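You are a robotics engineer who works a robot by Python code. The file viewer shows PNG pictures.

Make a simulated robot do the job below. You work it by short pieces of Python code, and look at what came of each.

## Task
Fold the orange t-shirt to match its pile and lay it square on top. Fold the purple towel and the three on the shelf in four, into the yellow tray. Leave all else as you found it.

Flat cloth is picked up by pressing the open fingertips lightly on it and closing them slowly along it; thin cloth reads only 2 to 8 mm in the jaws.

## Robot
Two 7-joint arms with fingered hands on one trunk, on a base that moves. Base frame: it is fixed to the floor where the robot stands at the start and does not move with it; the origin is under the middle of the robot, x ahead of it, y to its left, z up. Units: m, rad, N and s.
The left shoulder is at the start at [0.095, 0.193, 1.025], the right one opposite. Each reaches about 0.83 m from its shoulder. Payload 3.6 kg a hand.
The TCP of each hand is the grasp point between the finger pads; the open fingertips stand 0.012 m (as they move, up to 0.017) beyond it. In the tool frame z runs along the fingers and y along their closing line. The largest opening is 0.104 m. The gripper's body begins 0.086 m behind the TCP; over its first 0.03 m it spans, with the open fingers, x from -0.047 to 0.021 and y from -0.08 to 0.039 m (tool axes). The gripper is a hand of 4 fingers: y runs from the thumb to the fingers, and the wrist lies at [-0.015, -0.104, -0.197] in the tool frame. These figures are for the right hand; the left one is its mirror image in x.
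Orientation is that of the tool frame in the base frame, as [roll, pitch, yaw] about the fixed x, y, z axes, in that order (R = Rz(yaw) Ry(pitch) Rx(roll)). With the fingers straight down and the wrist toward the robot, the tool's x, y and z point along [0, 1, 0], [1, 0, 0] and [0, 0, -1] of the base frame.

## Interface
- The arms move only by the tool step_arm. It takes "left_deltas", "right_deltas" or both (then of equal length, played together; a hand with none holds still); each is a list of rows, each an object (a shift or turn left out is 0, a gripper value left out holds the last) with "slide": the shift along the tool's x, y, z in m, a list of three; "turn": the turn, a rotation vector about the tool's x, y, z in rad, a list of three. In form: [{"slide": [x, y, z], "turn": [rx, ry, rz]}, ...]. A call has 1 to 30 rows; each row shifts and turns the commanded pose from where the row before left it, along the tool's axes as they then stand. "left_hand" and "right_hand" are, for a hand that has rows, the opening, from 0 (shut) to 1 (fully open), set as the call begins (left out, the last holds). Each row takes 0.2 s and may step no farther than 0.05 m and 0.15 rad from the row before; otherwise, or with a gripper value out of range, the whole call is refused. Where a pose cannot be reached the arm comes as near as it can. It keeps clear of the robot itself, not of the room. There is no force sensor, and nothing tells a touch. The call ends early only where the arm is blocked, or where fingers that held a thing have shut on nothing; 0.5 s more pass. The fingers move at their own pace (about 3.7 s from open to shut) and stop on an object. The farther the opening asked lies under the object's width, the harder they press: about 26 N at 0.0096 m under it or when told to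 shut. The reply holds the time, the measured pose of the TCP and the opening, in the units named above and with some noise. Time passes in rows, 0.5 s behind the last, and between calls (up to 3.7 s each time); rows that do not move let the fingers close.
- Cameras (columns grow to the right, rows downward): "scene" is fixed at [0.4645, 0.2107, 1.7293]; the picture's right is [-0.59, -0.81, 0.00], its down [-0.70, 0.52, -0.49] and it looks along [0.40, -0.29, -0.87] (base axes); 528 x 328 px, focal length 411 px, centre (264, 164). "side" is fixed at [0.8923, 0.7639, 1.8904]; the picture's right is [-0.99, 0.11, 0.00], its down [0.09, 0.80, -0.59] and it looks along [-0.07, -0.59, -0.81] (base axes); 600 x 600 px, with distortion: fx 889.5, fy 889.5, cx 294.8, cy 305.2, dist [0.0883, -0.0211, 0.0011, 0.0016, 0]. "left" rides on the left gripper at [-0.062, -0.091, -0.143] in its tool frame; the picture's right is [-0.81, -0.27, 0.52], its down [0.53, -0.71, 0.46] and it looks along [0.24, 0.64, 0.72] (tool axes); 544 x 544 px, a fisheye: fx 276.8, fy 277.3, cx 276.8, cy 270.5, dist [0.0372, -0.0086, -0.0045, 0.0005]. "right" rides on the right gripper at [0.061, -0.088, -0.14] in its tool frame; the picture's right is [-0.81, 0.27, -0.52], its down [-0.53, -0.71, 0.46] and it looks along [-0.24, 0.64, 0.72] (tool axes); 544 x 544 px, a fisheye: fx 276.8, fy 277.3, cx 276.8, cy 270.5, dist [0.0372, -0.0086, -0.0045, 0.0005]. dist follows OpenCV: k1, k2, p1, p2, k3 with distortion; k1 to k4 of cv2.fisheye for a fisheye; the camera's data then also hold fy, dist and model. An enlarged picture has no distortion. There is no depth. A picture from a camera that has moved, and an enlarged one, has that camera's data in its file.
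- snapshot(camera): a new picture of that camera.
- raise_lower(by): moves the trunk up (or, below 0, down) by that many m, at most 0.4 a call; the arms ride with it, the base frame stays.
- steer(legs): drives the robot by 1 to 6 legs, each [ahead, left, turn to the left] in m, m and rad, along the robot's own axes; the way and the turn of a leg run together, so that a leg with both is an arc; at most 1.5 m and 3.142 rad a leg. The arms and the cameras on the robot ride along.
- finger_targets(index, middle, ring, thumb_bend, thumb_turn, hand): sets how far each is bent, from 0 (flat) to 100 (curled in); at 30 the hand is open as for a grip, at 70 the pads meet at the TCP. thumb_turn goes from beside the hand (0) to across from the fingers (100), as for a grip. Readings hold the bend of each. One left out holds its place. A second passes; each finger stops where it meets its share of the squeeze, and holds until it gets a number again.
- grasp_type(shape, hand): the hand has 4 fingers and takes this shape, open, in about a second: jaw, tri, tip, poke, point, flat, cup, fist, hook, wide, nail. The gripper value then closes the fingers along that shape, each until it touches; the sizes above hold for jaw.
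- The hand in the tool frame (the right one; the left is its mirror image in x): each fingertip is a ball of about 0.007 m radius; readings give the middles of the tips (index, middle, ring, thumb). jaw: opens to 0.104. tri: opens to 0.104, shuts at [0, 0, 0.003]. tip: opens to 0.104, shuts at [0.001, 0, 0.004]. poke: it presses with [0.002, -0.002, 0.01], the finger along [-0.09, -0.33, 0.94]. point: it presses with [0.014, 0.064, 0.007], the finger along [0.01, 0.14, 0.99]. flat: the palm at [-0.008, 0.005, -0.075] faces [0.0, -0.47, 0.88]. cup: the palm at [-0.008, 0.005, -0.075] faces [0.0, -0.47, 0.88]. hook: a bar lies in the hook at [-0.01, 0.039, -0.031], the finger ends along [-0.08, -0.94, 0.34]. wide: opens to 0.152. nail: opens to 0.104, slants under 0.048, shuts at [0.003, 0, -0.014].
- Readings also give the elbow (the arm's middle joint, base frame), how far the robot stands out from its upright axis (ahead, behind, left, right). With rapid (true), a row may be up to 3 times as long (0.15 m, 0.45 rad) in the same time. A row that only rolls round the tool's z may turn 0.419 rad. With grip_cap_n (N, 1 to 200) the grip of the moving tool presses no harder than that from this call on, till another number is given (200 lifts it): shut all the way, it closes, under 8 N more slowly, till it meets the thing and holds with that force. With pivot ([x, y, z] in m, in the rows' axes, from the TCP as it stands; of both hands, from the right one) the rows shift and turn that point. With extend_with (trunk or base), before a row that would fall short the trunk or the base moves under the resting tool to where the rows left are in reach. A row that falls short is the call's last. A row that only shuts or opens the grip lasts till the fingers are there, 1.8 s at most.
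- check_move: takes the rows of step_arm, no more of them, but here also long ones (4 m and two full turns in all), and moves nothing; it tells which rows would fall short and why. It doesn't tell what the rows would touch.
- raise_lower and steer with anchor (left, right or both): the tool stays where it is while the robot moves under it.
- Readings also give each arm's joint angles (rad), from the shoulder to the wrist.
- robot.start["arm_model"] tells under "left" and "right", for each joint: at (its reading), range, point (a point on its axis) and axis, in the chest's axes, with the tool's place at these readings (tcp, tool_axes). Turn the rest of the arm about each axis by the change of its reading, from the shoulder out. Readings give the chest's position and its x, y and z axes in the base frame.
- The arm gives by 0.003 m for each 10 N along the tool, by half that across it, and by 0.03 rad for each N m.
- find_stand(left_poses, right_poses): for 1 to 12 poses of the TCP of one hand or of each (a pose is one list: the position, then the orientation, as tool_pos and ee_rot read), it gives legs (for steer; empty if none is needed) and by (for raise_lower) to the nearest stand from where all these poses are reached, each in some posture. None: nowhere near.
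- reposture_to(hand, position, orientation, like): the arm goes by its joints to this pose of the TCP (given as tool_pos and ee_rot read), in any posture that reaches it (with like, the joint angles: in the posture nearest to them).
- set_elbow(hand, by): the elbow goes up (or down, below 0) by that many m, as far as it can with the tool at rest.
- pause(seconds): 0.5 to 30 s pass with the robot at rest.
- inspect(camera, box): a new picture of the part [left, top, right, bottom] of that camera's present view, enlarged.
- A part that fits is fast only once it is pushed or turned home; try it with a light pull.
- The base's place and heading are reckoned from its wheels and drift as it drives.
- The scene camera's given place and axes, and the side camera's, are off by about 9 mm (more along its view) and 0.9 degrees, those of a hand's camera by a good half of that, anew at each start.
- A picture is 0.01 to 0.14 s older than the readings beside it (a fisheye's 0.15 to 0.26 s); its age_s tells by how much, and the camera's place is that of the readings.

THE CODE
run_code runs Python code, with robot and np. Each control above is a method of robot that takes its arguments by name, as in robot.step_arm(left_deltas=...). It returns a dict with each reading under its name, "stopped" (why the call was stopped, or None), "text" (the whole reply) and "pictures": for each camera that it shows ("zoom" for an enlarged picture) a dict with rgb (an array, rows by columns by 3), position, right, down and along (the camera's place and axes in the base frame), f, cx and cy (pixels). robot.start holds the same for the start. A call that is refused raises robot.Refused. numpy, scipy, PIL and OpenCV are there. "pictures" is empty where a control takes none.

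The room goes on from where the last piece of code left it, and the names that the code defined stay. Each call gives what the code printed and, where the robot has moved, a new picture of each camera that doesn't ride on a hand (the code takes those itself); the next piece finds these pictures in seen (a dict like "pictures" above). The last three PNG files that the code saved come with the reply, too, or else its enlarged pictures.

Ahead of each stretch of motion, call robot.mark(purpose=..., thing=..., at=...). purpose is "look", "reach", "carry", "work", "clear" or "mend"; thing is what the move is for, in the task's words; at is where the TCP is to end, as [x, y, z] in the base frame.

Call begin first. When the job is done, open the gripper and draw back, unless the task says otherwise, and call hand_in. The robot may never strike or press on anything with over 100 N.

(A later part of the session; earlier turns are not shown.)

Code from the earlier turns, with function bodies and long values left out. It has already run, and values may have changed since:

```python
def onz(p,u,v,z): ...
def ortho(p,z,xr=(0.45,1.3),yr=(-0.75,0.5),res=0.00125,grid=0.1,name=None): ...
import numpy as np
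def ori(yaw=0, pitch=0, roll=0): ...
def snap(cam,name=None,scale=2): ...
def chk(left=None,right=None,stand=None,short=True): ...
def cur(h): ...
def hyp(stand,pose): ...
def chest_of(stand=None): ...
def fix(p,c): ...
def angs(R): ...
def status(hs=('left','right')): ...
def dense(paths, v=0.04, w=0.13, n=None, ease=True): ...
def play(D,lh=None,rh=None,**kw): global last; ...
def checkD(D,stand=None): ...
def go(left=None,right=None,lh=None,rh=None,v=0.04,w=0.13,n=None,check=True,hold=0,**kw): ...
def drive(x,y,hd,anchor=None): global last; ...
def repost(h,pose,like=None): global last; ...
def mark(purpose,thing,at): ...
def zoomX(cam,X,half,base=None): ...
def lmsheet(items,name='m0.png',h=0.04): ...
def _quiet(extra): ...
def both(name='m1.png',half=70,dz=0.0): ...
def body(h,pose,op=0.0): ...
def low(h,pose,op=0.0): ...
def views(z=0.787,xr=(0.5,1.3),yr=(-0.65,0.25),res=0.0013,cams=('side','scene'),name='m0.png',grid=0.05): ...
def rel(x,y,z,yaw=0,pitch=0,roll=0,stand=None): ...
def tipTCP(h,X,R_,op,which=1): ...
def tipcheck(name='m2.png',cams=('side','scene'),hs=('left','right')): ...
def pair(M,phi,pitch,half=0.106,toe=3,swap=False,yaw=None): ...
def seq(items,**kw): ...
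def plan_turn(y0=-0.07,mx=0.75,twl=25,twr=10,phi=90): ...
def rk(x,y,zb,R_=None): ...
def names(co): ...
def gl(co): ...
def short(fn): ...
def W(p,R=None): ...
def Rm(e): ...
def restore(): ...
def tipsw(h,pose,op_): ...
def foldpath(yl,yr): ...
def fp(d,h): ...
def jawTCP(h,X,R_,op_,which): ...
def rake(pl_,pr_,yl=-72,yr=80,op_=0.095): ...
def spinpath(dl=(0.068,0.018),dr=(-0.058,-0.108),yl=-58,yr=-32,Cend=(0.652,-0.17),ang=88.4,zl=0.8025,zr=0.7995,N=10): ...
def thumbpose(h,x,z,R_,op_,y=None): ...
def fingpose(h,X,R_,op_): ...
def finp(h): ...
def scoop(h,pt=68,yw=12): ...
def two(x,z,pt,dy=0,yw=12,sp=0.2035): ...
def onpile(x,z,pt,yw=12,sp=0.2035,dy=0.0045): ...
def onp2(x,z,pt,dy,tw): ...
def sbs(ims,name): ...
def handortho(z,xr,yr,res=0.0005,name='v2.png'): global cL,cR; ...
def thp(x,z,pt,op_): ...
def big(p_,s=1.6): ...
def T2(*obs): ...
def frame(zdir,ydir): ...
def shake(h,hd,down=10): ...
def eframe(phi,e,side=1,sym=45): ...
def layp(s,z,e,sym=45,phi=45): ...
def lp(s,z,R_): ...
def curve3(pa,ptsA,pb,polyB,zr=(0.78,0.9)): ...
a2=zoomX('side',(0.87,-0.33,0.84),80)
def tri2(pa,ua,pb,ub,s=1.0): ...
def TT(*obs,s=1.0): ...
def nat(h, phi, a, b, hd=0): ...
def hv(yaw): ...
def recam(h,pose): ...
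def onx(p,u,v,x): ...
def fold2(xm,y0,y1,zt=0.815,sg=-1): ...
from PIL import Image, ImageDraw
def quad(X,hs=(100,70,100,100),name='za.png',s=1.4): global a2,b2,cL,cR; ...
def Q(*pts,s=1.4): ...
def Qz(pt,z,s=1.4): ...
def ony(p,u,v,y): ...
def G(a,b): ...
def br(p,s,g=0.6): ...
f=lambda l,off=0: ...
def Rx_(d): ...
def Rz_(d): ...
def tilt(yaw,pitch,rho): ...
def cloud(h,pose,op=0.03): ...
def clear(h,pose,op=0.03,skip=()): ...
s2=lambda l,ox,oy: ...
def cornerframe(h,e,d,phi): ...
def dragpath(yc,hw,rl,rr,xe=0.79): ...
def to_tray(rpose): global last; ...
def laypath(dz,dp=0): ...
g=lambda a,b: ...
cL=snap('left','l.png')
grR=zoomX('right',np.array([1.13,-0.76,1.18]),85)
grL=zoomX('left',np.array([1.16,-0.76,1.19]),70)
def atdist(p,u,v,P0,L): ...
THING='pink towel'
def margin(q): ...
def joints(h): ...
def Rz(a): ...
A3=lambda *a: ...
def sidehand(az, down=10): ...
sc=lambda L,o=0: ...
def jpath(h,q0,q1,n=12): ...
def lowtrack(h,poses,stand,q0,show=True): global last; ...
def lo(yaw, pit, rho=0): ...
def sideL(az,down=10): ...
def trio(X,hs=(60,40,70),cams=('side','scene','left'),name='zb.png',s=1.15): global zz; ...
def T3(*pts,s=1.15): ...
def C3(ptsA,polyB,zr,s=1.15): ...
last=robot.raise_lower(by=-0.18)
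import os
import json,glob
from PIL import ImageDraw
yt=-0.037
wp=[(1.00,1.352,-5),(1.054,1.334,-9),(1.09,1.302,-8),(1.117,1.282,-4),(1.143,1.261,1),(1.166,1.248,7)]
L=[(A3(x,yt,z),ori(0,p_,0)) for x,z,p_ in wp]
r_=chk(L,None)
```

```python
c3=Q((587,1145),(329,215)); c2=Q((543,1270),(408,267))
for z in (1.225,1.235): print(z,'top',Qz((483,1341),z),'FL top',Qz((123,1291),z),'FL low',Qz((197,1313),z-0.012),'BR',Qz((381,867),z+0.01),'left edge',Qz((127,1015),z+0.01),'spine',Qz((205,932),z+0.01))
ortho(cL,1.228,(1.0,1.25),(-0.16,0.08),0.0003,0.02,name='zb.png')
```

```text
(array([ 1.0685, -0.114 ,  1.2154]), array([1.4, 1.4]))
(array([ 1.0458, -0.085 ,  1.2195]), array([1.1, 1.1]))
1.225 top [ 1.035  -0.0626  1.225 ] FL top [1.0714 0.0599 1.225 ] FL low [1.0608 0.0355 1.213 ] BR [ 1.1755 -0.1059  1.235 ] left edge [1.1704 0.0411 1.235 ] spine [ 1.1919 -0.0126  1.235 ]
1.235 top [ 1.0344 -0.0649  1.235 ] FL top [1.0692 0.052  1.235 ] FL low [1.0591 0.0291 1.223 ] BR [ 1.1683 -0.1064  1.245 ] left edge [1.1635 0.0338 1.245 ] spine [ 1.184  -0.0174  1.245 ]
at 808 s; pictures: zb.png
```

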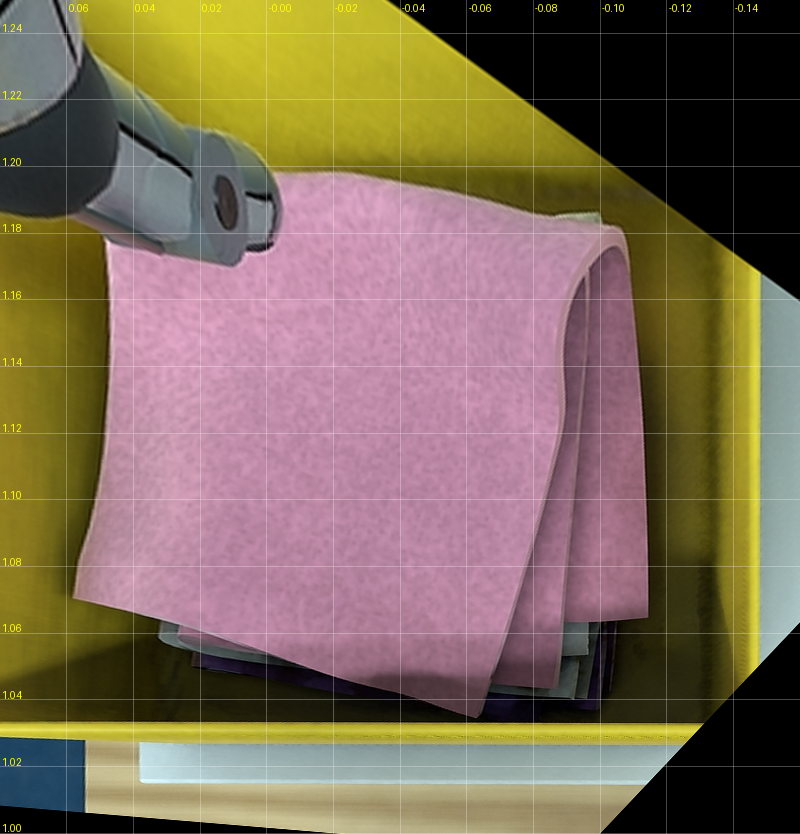

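```python
e_=curve3(a2,[(u/1.4,v/1.4) for u,v in [(130,219),(200,231),(280,247),(350,262),(400,272)]],cL,[(u/1.4,v/1.4-600) for u,v in [(372,900),(385,945),(406,990),(424,1060),(445,1140),(465,1230),(480,1320)]],zr=(1.2,1.27))
TW={'front':((1.027,-0.138,1.17),(1.033,0.062,1.278)),'right':((1.027,-0.139,1.17),(1.229,-0.133,1.278)),'left':((1.027,0.057,1.17),(1.229,0.063,1.278)),'back':((1.223,-0.138,1.17),(1.229,0.062,1.278))}
def tclear(h,pose,op_):
    out={}
    for bn,(lo_,hi_) in TW.items():
        best=min(((np.linalg.norm(np.maximum(0,np.maximum(np.array(lo_)-p,p-np.array(hi_))))-r),k) for k,(p,r) in cloud(h,pose,op_).items())
        if best[0]<0.04: out[bn]=(round(float(best[0]),3),best[1])
    return out
for pit in (-5,-12):
    for y_ in (-0.02,-0.055): print(pit,y_,tclear('left',(A3(1.08,y_,1.24),ori(0,pit,0)),0.0))
print(list(cloud('left',cur('left'),0.0).keys()))
```

```text
(92.85714285714286, 156.42857142857144) [ 1.1158 -0.0892  1.2375] 0.5
(142.85714285714286, 165.0) [ 1.0978 -0.0843  1.236 ] 0.4
(200.0, 176.42857142857144) [ 1.0773 -0.0789  1.2335] 0.5
(250.00000000000003, 187.14285714285717) [ 1.0592 -0.0728  1.232 ] 0.7
(285.7142857142857, 194.2857142857143) [ 1.0463 -0.0687  1.231 ] 0.7
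-5 -0.02 {'front': (0.002, 'thumbMP'), 'left': (0.033, 'ringPIP')}
-5 -0.055 {'front': (0.002, 'thumbMP')}
-12 -0.02 {'front': (0.009, 'thumbMP'), 'left': (0.033, 'ringPIP')}
-12 -0.055 {'front': (0.009, 'thumbMP')}
['index', 'middle', 'ring', 'thumb', 'thumbIP', 'thumbMP', 'thumbbase', 'ringPIP', 'indexPIP', 'ringK', 'indexK', 'heel', 'cuff', 'wrist', 'cam']
at 808 s; pictures: none, as the robot has not moved
```

```python
p0=A3(1.087,-0.022,1.2424); p1=A3(1.087,-0.049,1.2424)
mark('mend',THING,[float(x) for x in p1])
L=[(A3(1.105,-0.028,1.295),ori(-3,-6,0)),(p0+A3(0,0,0.02),ori(-7,-12,0))]
print(chk(L+[(p0,ori(-7,-12,0)),(p1,ori(7,-12,0))],None),[tclear('left',l_,0.015) for l_ in L])
ok=go(left=L,lh=0.0,n=8)
ok=go(left=[(p0,ori(-7,-12,0))],n=3); status(['left'])
ok=go(left=[(p1,ori(7,-12,0))],n=6); status(['left'])
ls=snap('left'); rs=snap('right')
quad((1.10,-0.037,1.23),hs=(110,80,170,70),name='za.png')
```

```text
every row is in reach [{}, {'front': (0.021, 'thumbIP')}]
t 811.3 stopped None stand [ 0.471 -0.227  0.401] trunk [-0.531, 0.005]
  left [ 1.0877 -0.0223  1.2421] [ -7.1 -12.    0. ] err [ 0.7 -0.3 -0.3] open 0.0 bend [70.0, 72.0, 72.0, 72.0, 100.0] tipz [1.2307 1.2318 1.235  1.235 ] q [ 1.81  0.43 -1.16  0.84  1.22 -1.55  0.23] elb [0.77 0.07 1.35]
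t 813.0 stopped None stand [ 0.471 -0.227  0.401] trunk [-0.531, 0.005]
  left [ 1.0877 -0.0489  1.2425] [  7. -12.   0.] err [0.7 0.1 0.1] open 0.0 bend [70.0, 72.0, 72.0, 75.0, 100.0] tipz [1.2316 1.2339 1.2354 1.2353] q [ 1.84  0.38 -1.23  0.89  1.16 -1.58  0.56] elb [0.77 0.06 1.36]
at 813 s; pictures: scene, side, za.png
```

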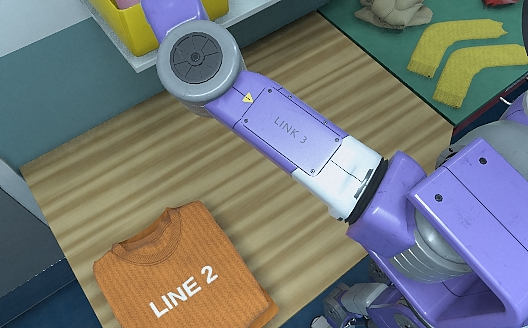

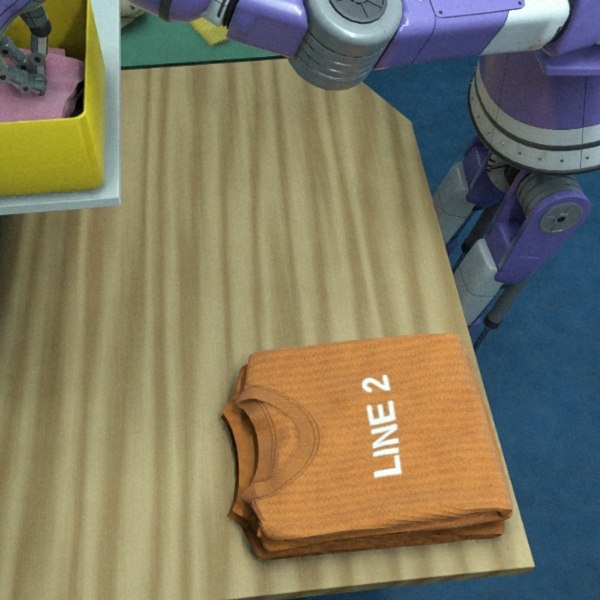

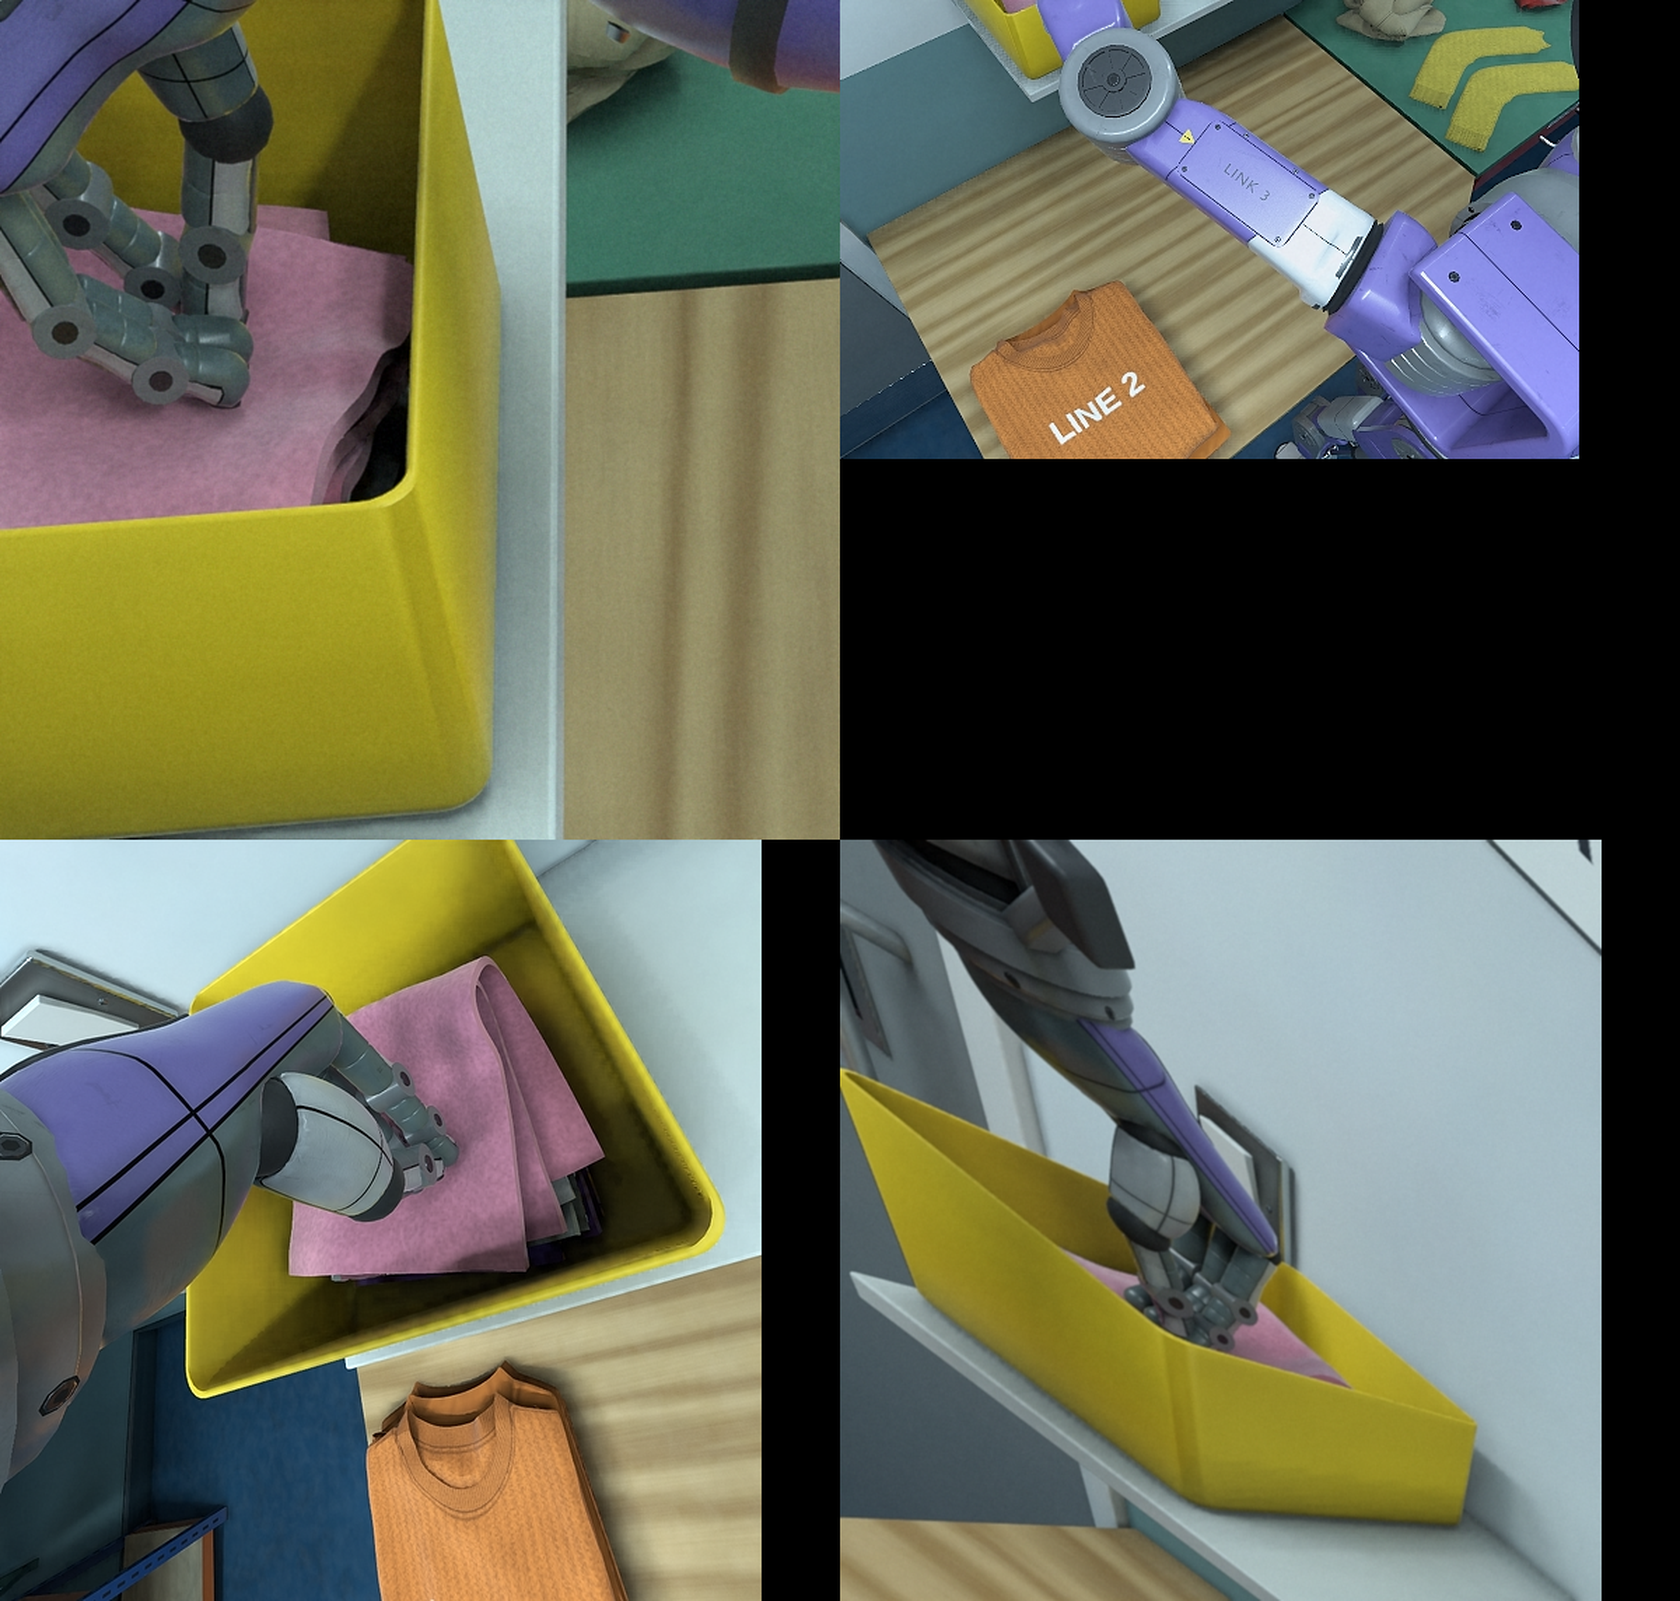

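```python
p0=A3(1.105,-0.018,1.2365); p1=A3(1.101,-0.042,1.2365)
R0_=ori(-8,-2,0); R1_=ori(8,-2,0)
print(tclear('left',(p0,R0_),0.03),tclear('left',(p1,R1_),0.03))
L=[(A3(1.095,-0.04,1.255),ori(3,-8,0)),(p0+A3(0,0,0.016),R0_)]
r_=chk(L+[(p0,R0_),(p1,R1_)],None); print(r_)
```

```text
{'front': (0.011, 'thumbMP'), 'left': (0.036, 'ringPIP')} {'front': (0.008, 'thumbMP')}
every row is in reach
at 813 s; pictures: scene, side
```

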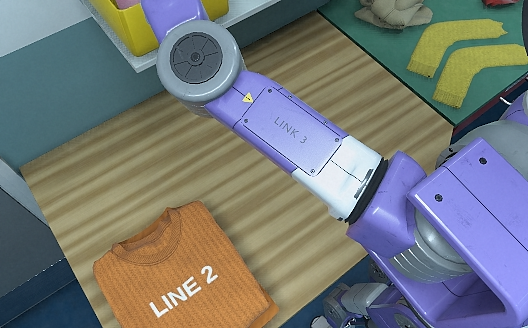

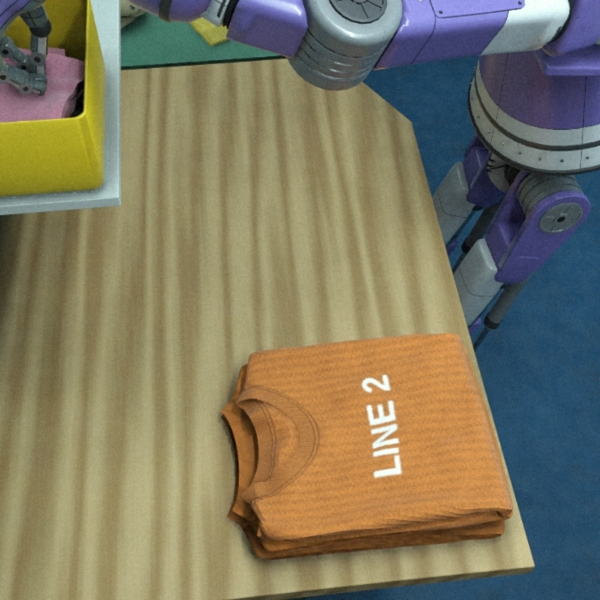

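```python
ok=go(left=L,lh=0.29,n=7)
ok=go(left=[(p0,R0_)],n=3); status(['left'])
ok=go(left=[(p1,R1_)],n=6); status(['left'])
ls=snap('left'); rs=snap('right')
quad((1.10,-0.037,1.23),hs=(110,80,170,70),name='za.png')
```

```text
t 815.9 stopped None stand [ 0.471 -0.227  0.401] trunk [-0.531, 0.005]
  left [ 1.1054 -0.018   1.237 ] [-8.  -2.   0.1] err [ 0.4 -0.   0.5] open 0.0301 bend [59.0, 59.0, 58.0, 58.0, 100.0] tipz [1.2256 1.2255 1.2294 1.2278] q [ 1.75  0.54 -1.16  1.04  1.18 -1.38  0.3 ] elb [0.76 0.1  1.33]
t 817.6 stopped None stand [ 0.471 -0.227  0.401] trunk [-0.531, 0.005]
  left [ 1.1016 -0.0417  1.2365] [ 8.  -1.7 -0. ] err [0.6 0.3 0. ] open 0.0263 bend [59.0, 60.0, 64.0, 60.0, 100.0] tipz [1.2244 1.2244 1.2291 1.2282] q [ 1.77  0.48 -1.2   1.12  1.03 -1.48  0.69] elb [0.76 0.09 1.34]
at 818 s; pictures: scene, side, za.png
```

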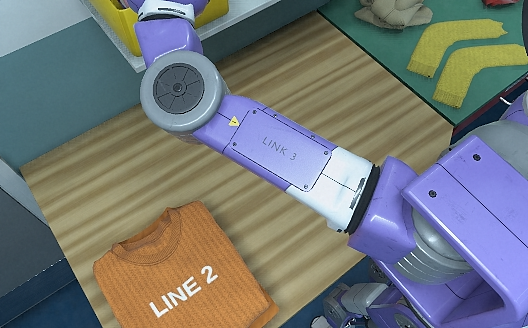

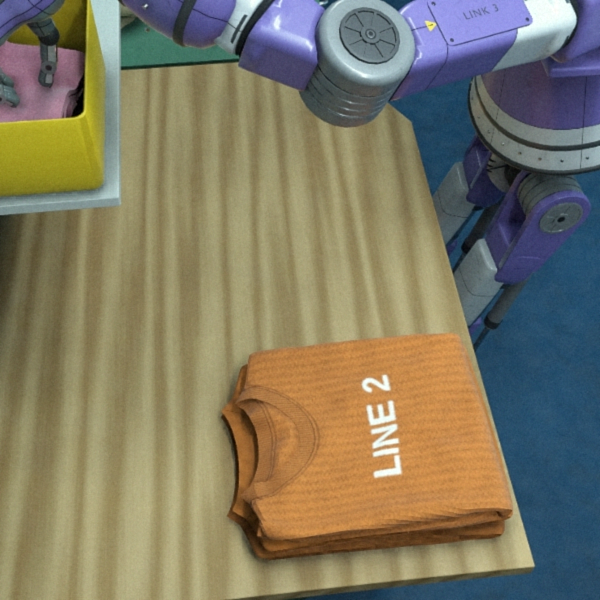

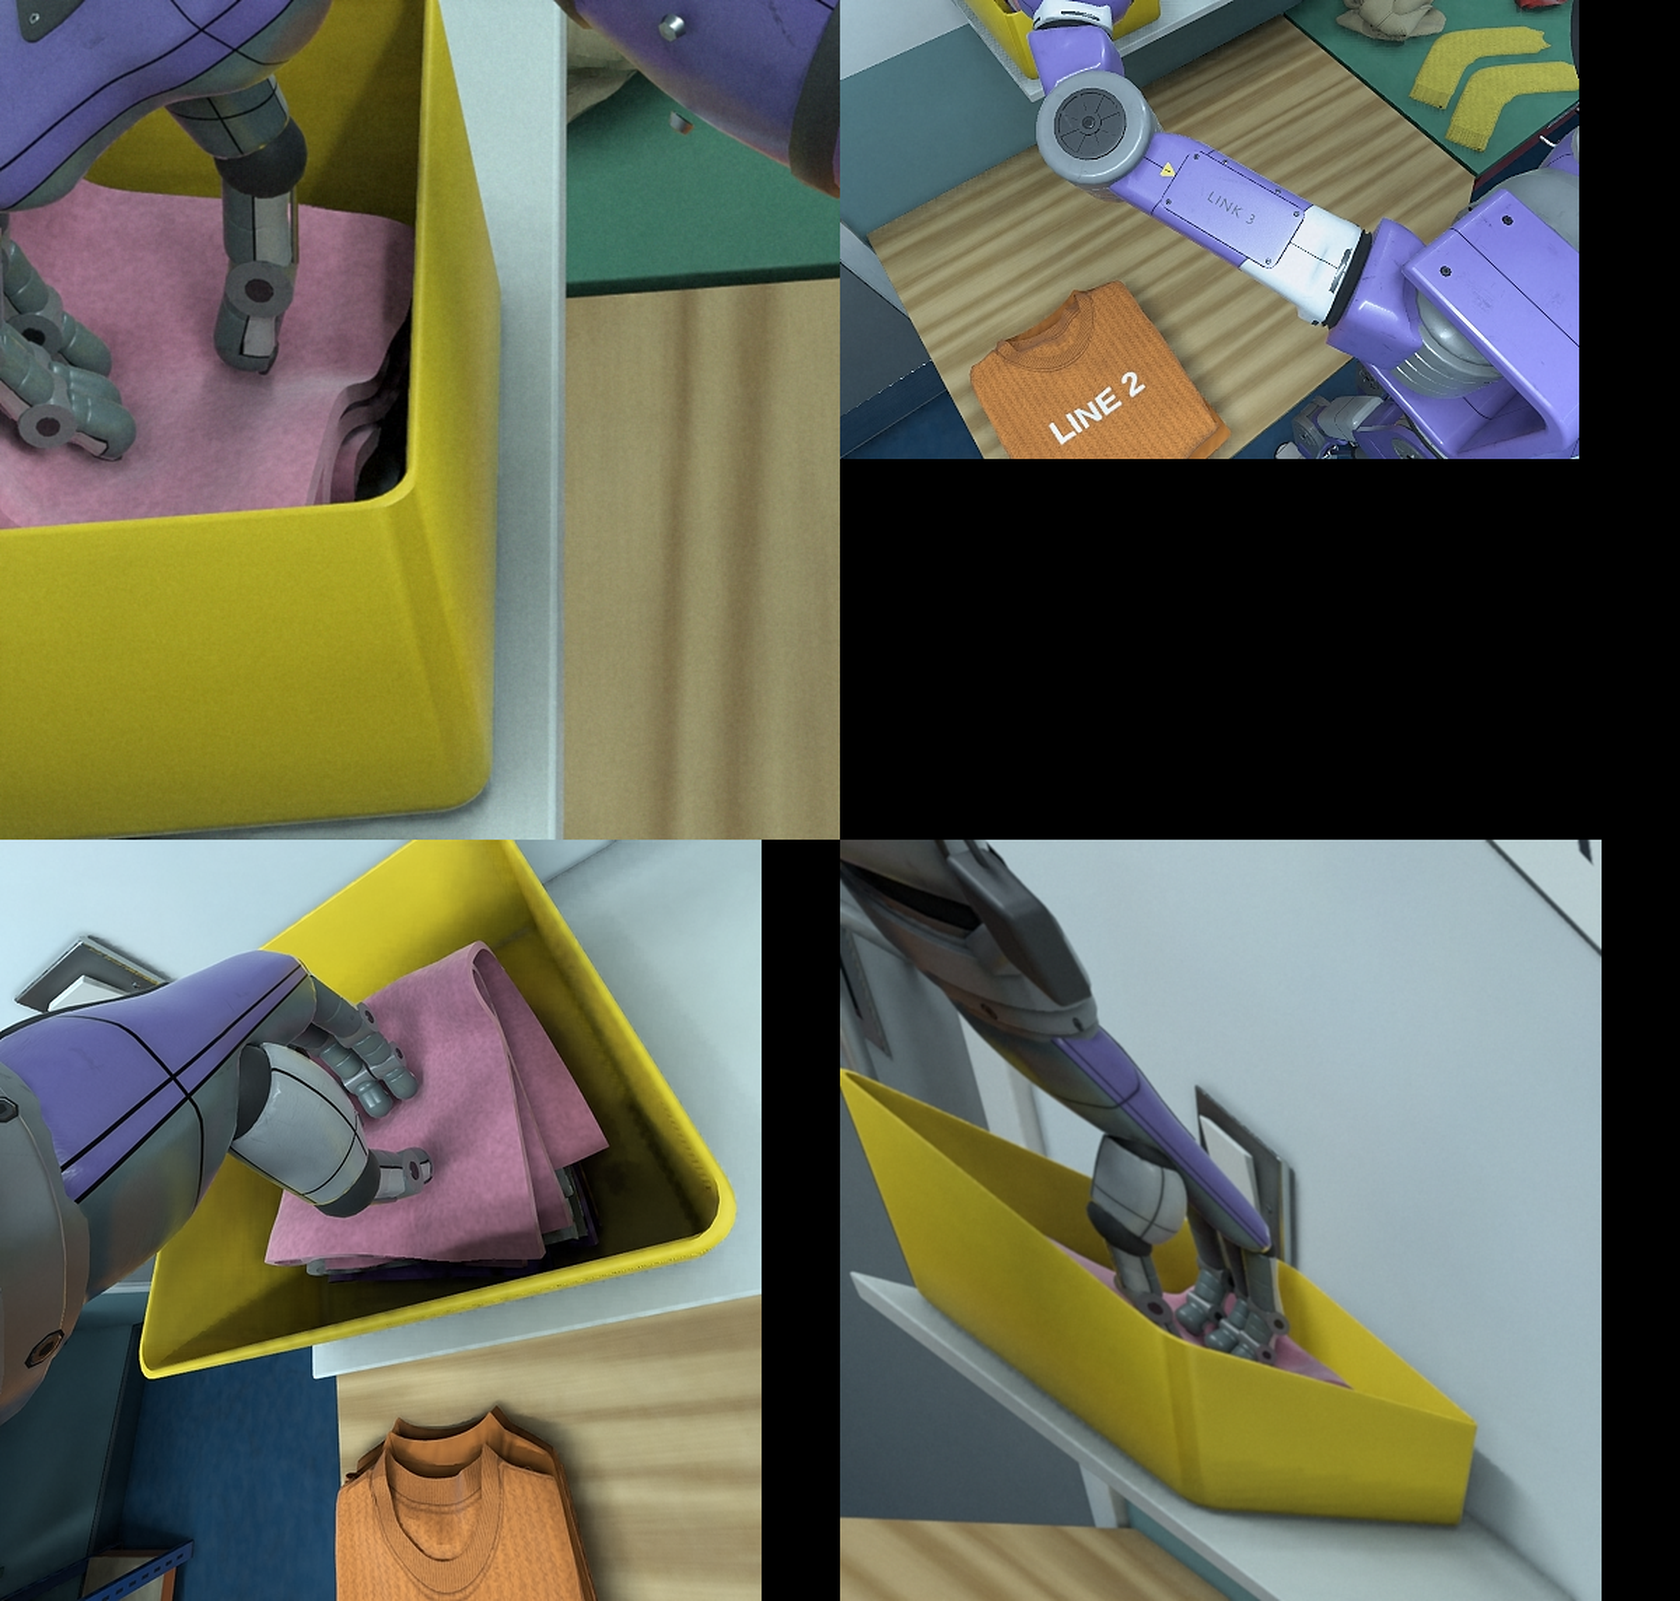

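```python
mark('clear',THING,[1.12,-0.05,1.335])
ok=go(left=[(p1+A3(0.002,0,0.03),ori(5,0,0)),(A3(1.125,-0.05,1.335),ori(0,10,0))],v=0.025); status(['left'])
ls=snap('left'); rs=snap('right')
quad((1.11,-0.037,1.23),hs=(110,80,120,70),name='za.png')
ortho(cL,1.226,(1.0,1.25),(-0.16,0.08),0.0003,0.02,name='zb.png')
```

```text
t 819.3 stopped None stand [ 0.471 -0.227  0.401] trunk [-0.531, 0.005]
  left [ 1.1256 -0.0502  1.3348] [ 0.1 10.  -0.1] err [ 0.6 -0.2 -0.2] open 0.0283 bend [58.0, 58.0, 58.0, 59.0, 100.0] tipz [1.3278 1.3285 1.3319 1.3208] q [ 1.89  0.46 -1.16  1.04  1.04 -1.37  0.52] elb [0.76 0.08 1.37]
at 819 s; pictures: scene, side, za.png, zb.png
```

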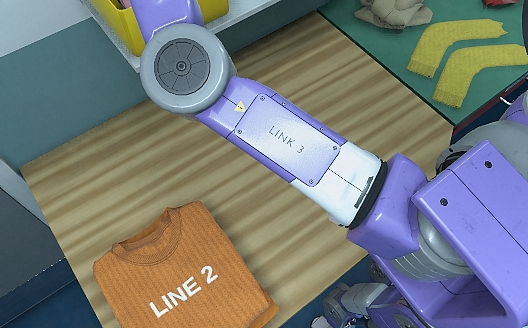

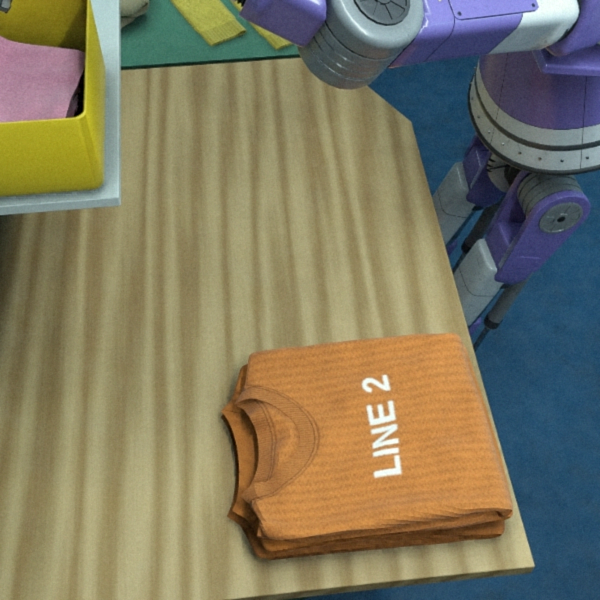

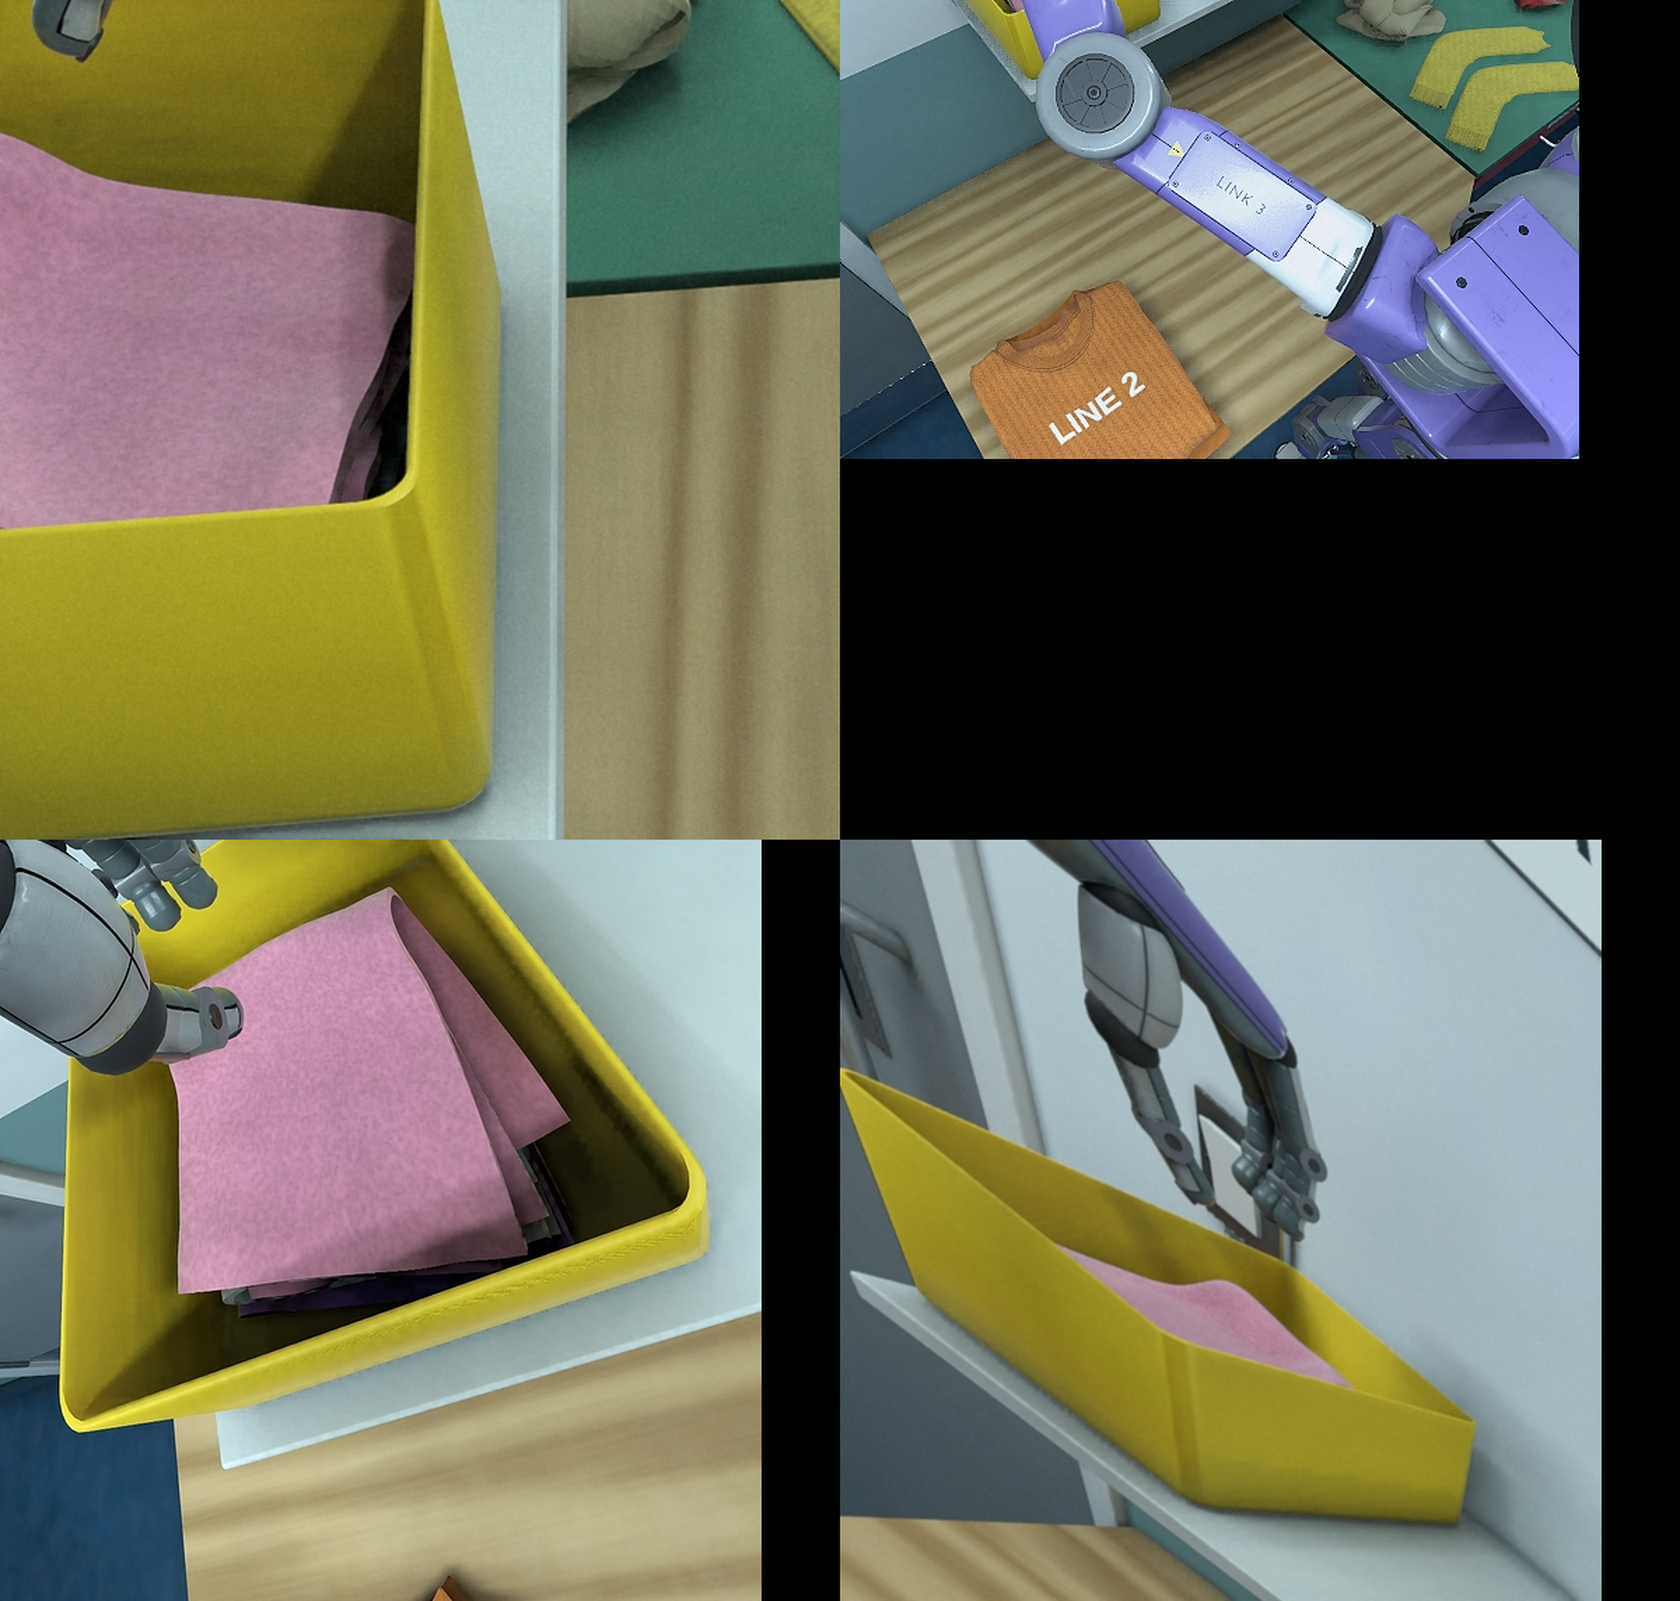

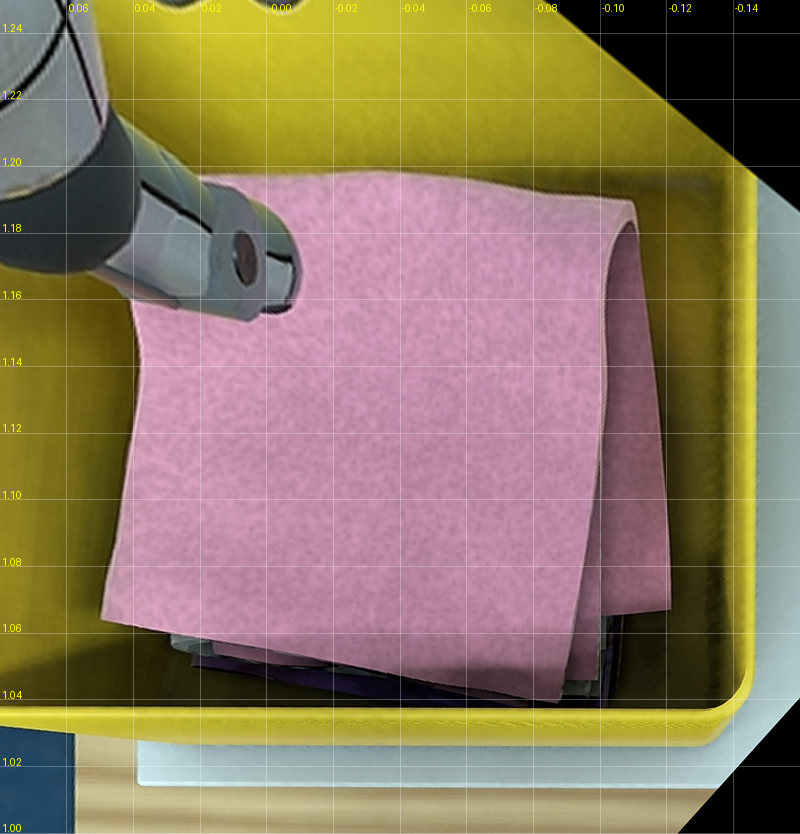

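```python
rs=snap('right')
gR2=zoomX('right',(1.11,-0.76,1.18),110,base=rs)
sbs([Image.fromarray(z['rgb']).resize((653,653),Image.LANCZOS) for z in (grL,grR,gR2) if z is not None],'za.png')
print(grL['position'],grR['position'],None if gR2 is None else gR2['position'])
Image.fromarray(rs['rgb']).resize((1000,1000)).save('zb.png')
```

```text
[ 1.01914144 -0.44337003  1.37614906] [ 0.78806608 -0.87397096  1.46140387] [ 0.77747194 -0.57716484  1.46009749]
at 819 s; pictures: za.png, zb.png
```

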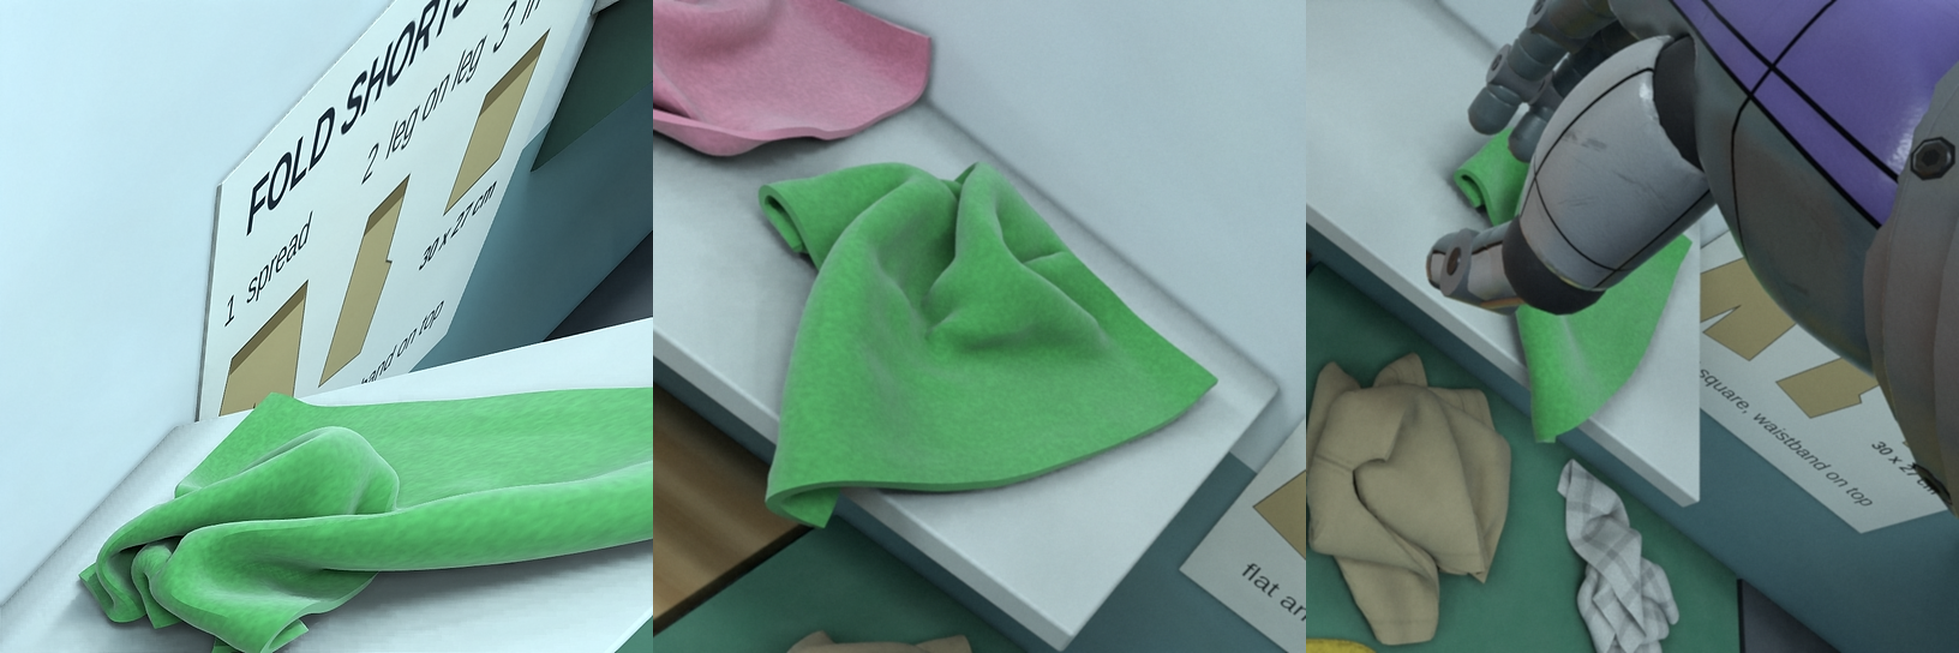

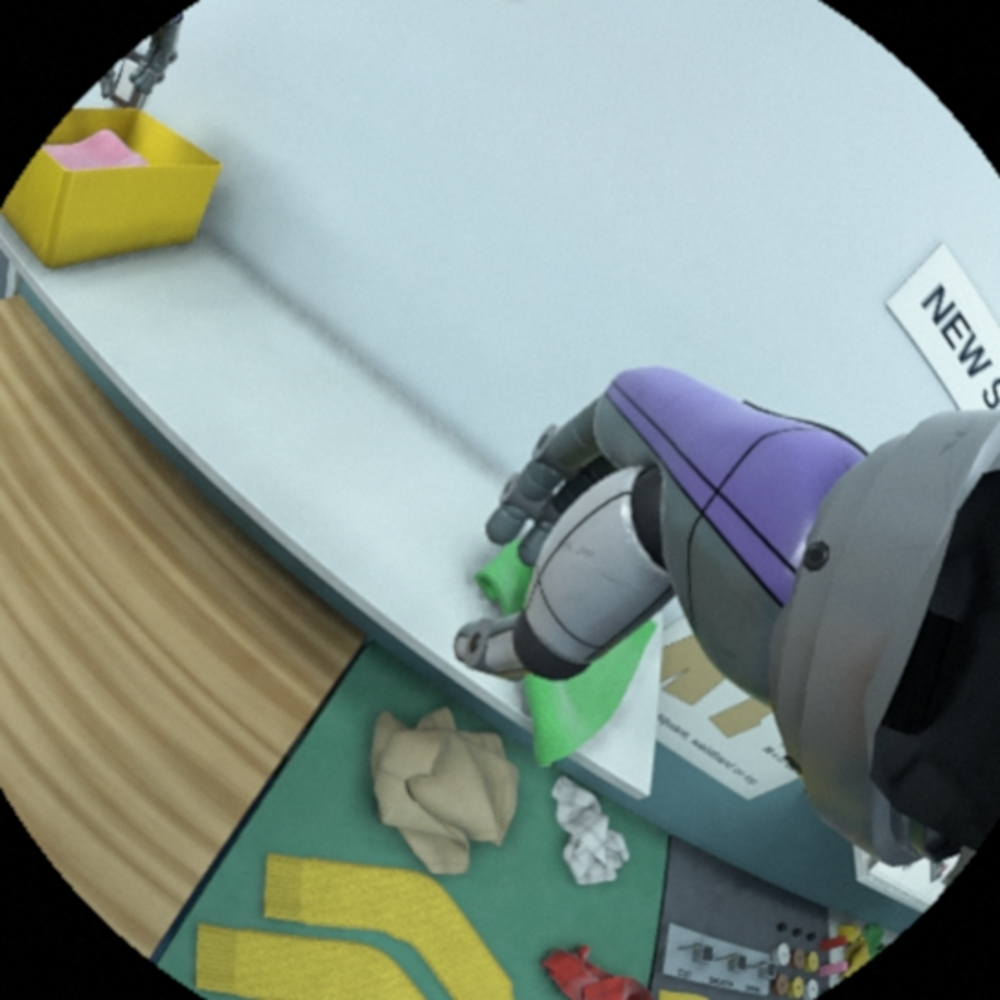

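```python
s_=653/544
print('back corner',TT((grL,(272,393)),(grR,(1217-653,379)),(gR2,(1691-1306,238)),s=s_))
print('front tip',TT((grR,(825-653,526)),(gR2,(1553-1306,441)),s=s_))
print('front fold',TT((grR,(767-653,497)),(gR2,(1534-1306,437)),s=s_))
for u,v in [(850,483),(950,483),(1050,462),(1140,425),(1205,392),(1135,315),(1070,255),(1063,637),(1280,386)]:
    print((u,v),np.round(onz(grR,(u-653)/s_,v/s_,1.178 if v<600 and u<1250 else 1.171),3))
ortho(grR,1.178,(0.95,1.30),(-0.97,-0.55),0.0005,0.02,name='zb.png')
```

```text
back corner (array([ 1.1961, -0.8336,  1.1908]), array([3.9, 2.1, 1.9]))
front tip (array([ 0.9926, -0.7655,  1.1615]), array([1.4, 1.4]))
front fold (array([ 0.9816, -0.7479,  1.1706]), array([1.8, 1.8]))
(850, 483) [ 1.004 -0.763  1.178]
(950, 483) [ 1.033 -0.786  1.178]
(1050, 462) [ 1.078 -0.806  1.178]
(1140, 425) [ 1.139 -0.821  1.178]
(1205, 392) [ 1.2   -0.832  1.178]
(1135, 315) [ 1.219 -0.77   1.178]
(1070, 255) [ 1.226 -0.718  1.178]
(1063, 637) [ 1.01  -0.862  1.171]
(1280, 386) [ 1.271 -0.863  1.171]
at 819 s; pictures: zb.png
```

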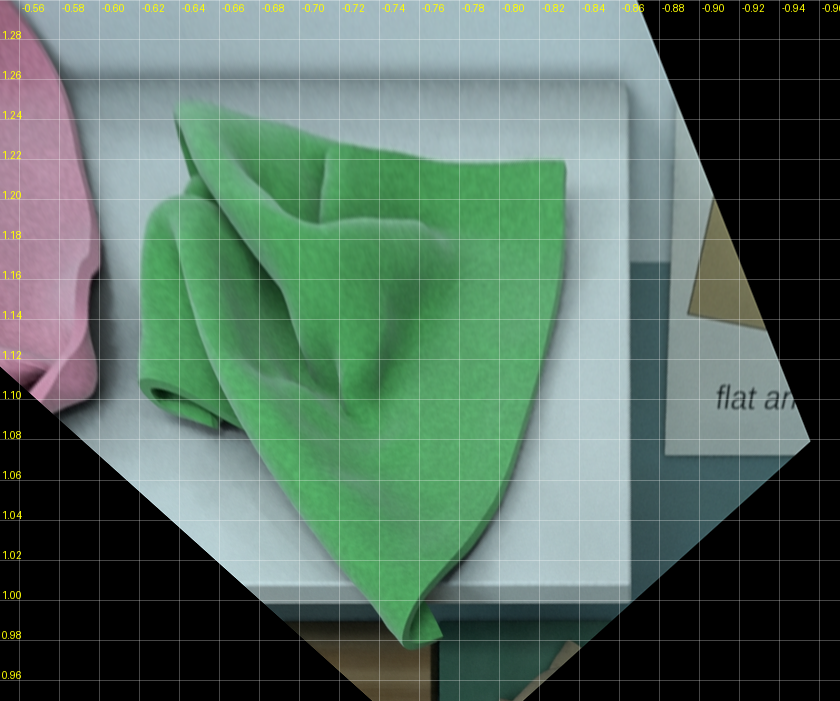

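```python
print(last['stands out'])
# look in stored hand pictures for the cabinet's foot
ims=[]
for s in sorted(glob.glob('pics/*_left.png'),key=lambda s:int(os.path.basename(s).split('_')[0]))[-60::6]:
    ims.append((s,Image.open(s).convert('RGB').resize((380,380))))
im=Image.new('RGB',(5*380,2*380))
for i,(s,t_) in enumerate(ims[:10]):
    ImageDraw.Draw(t_).text((3,3),os.path.basename(s),fill=(255,255,0)); im.paste(t_,((i%5)*380,(i//5)*380))
im.save('za.png')
```

```text
[0.71, 0.26, 0.38, 0.56]
at 819 s; pictures: za.png
```

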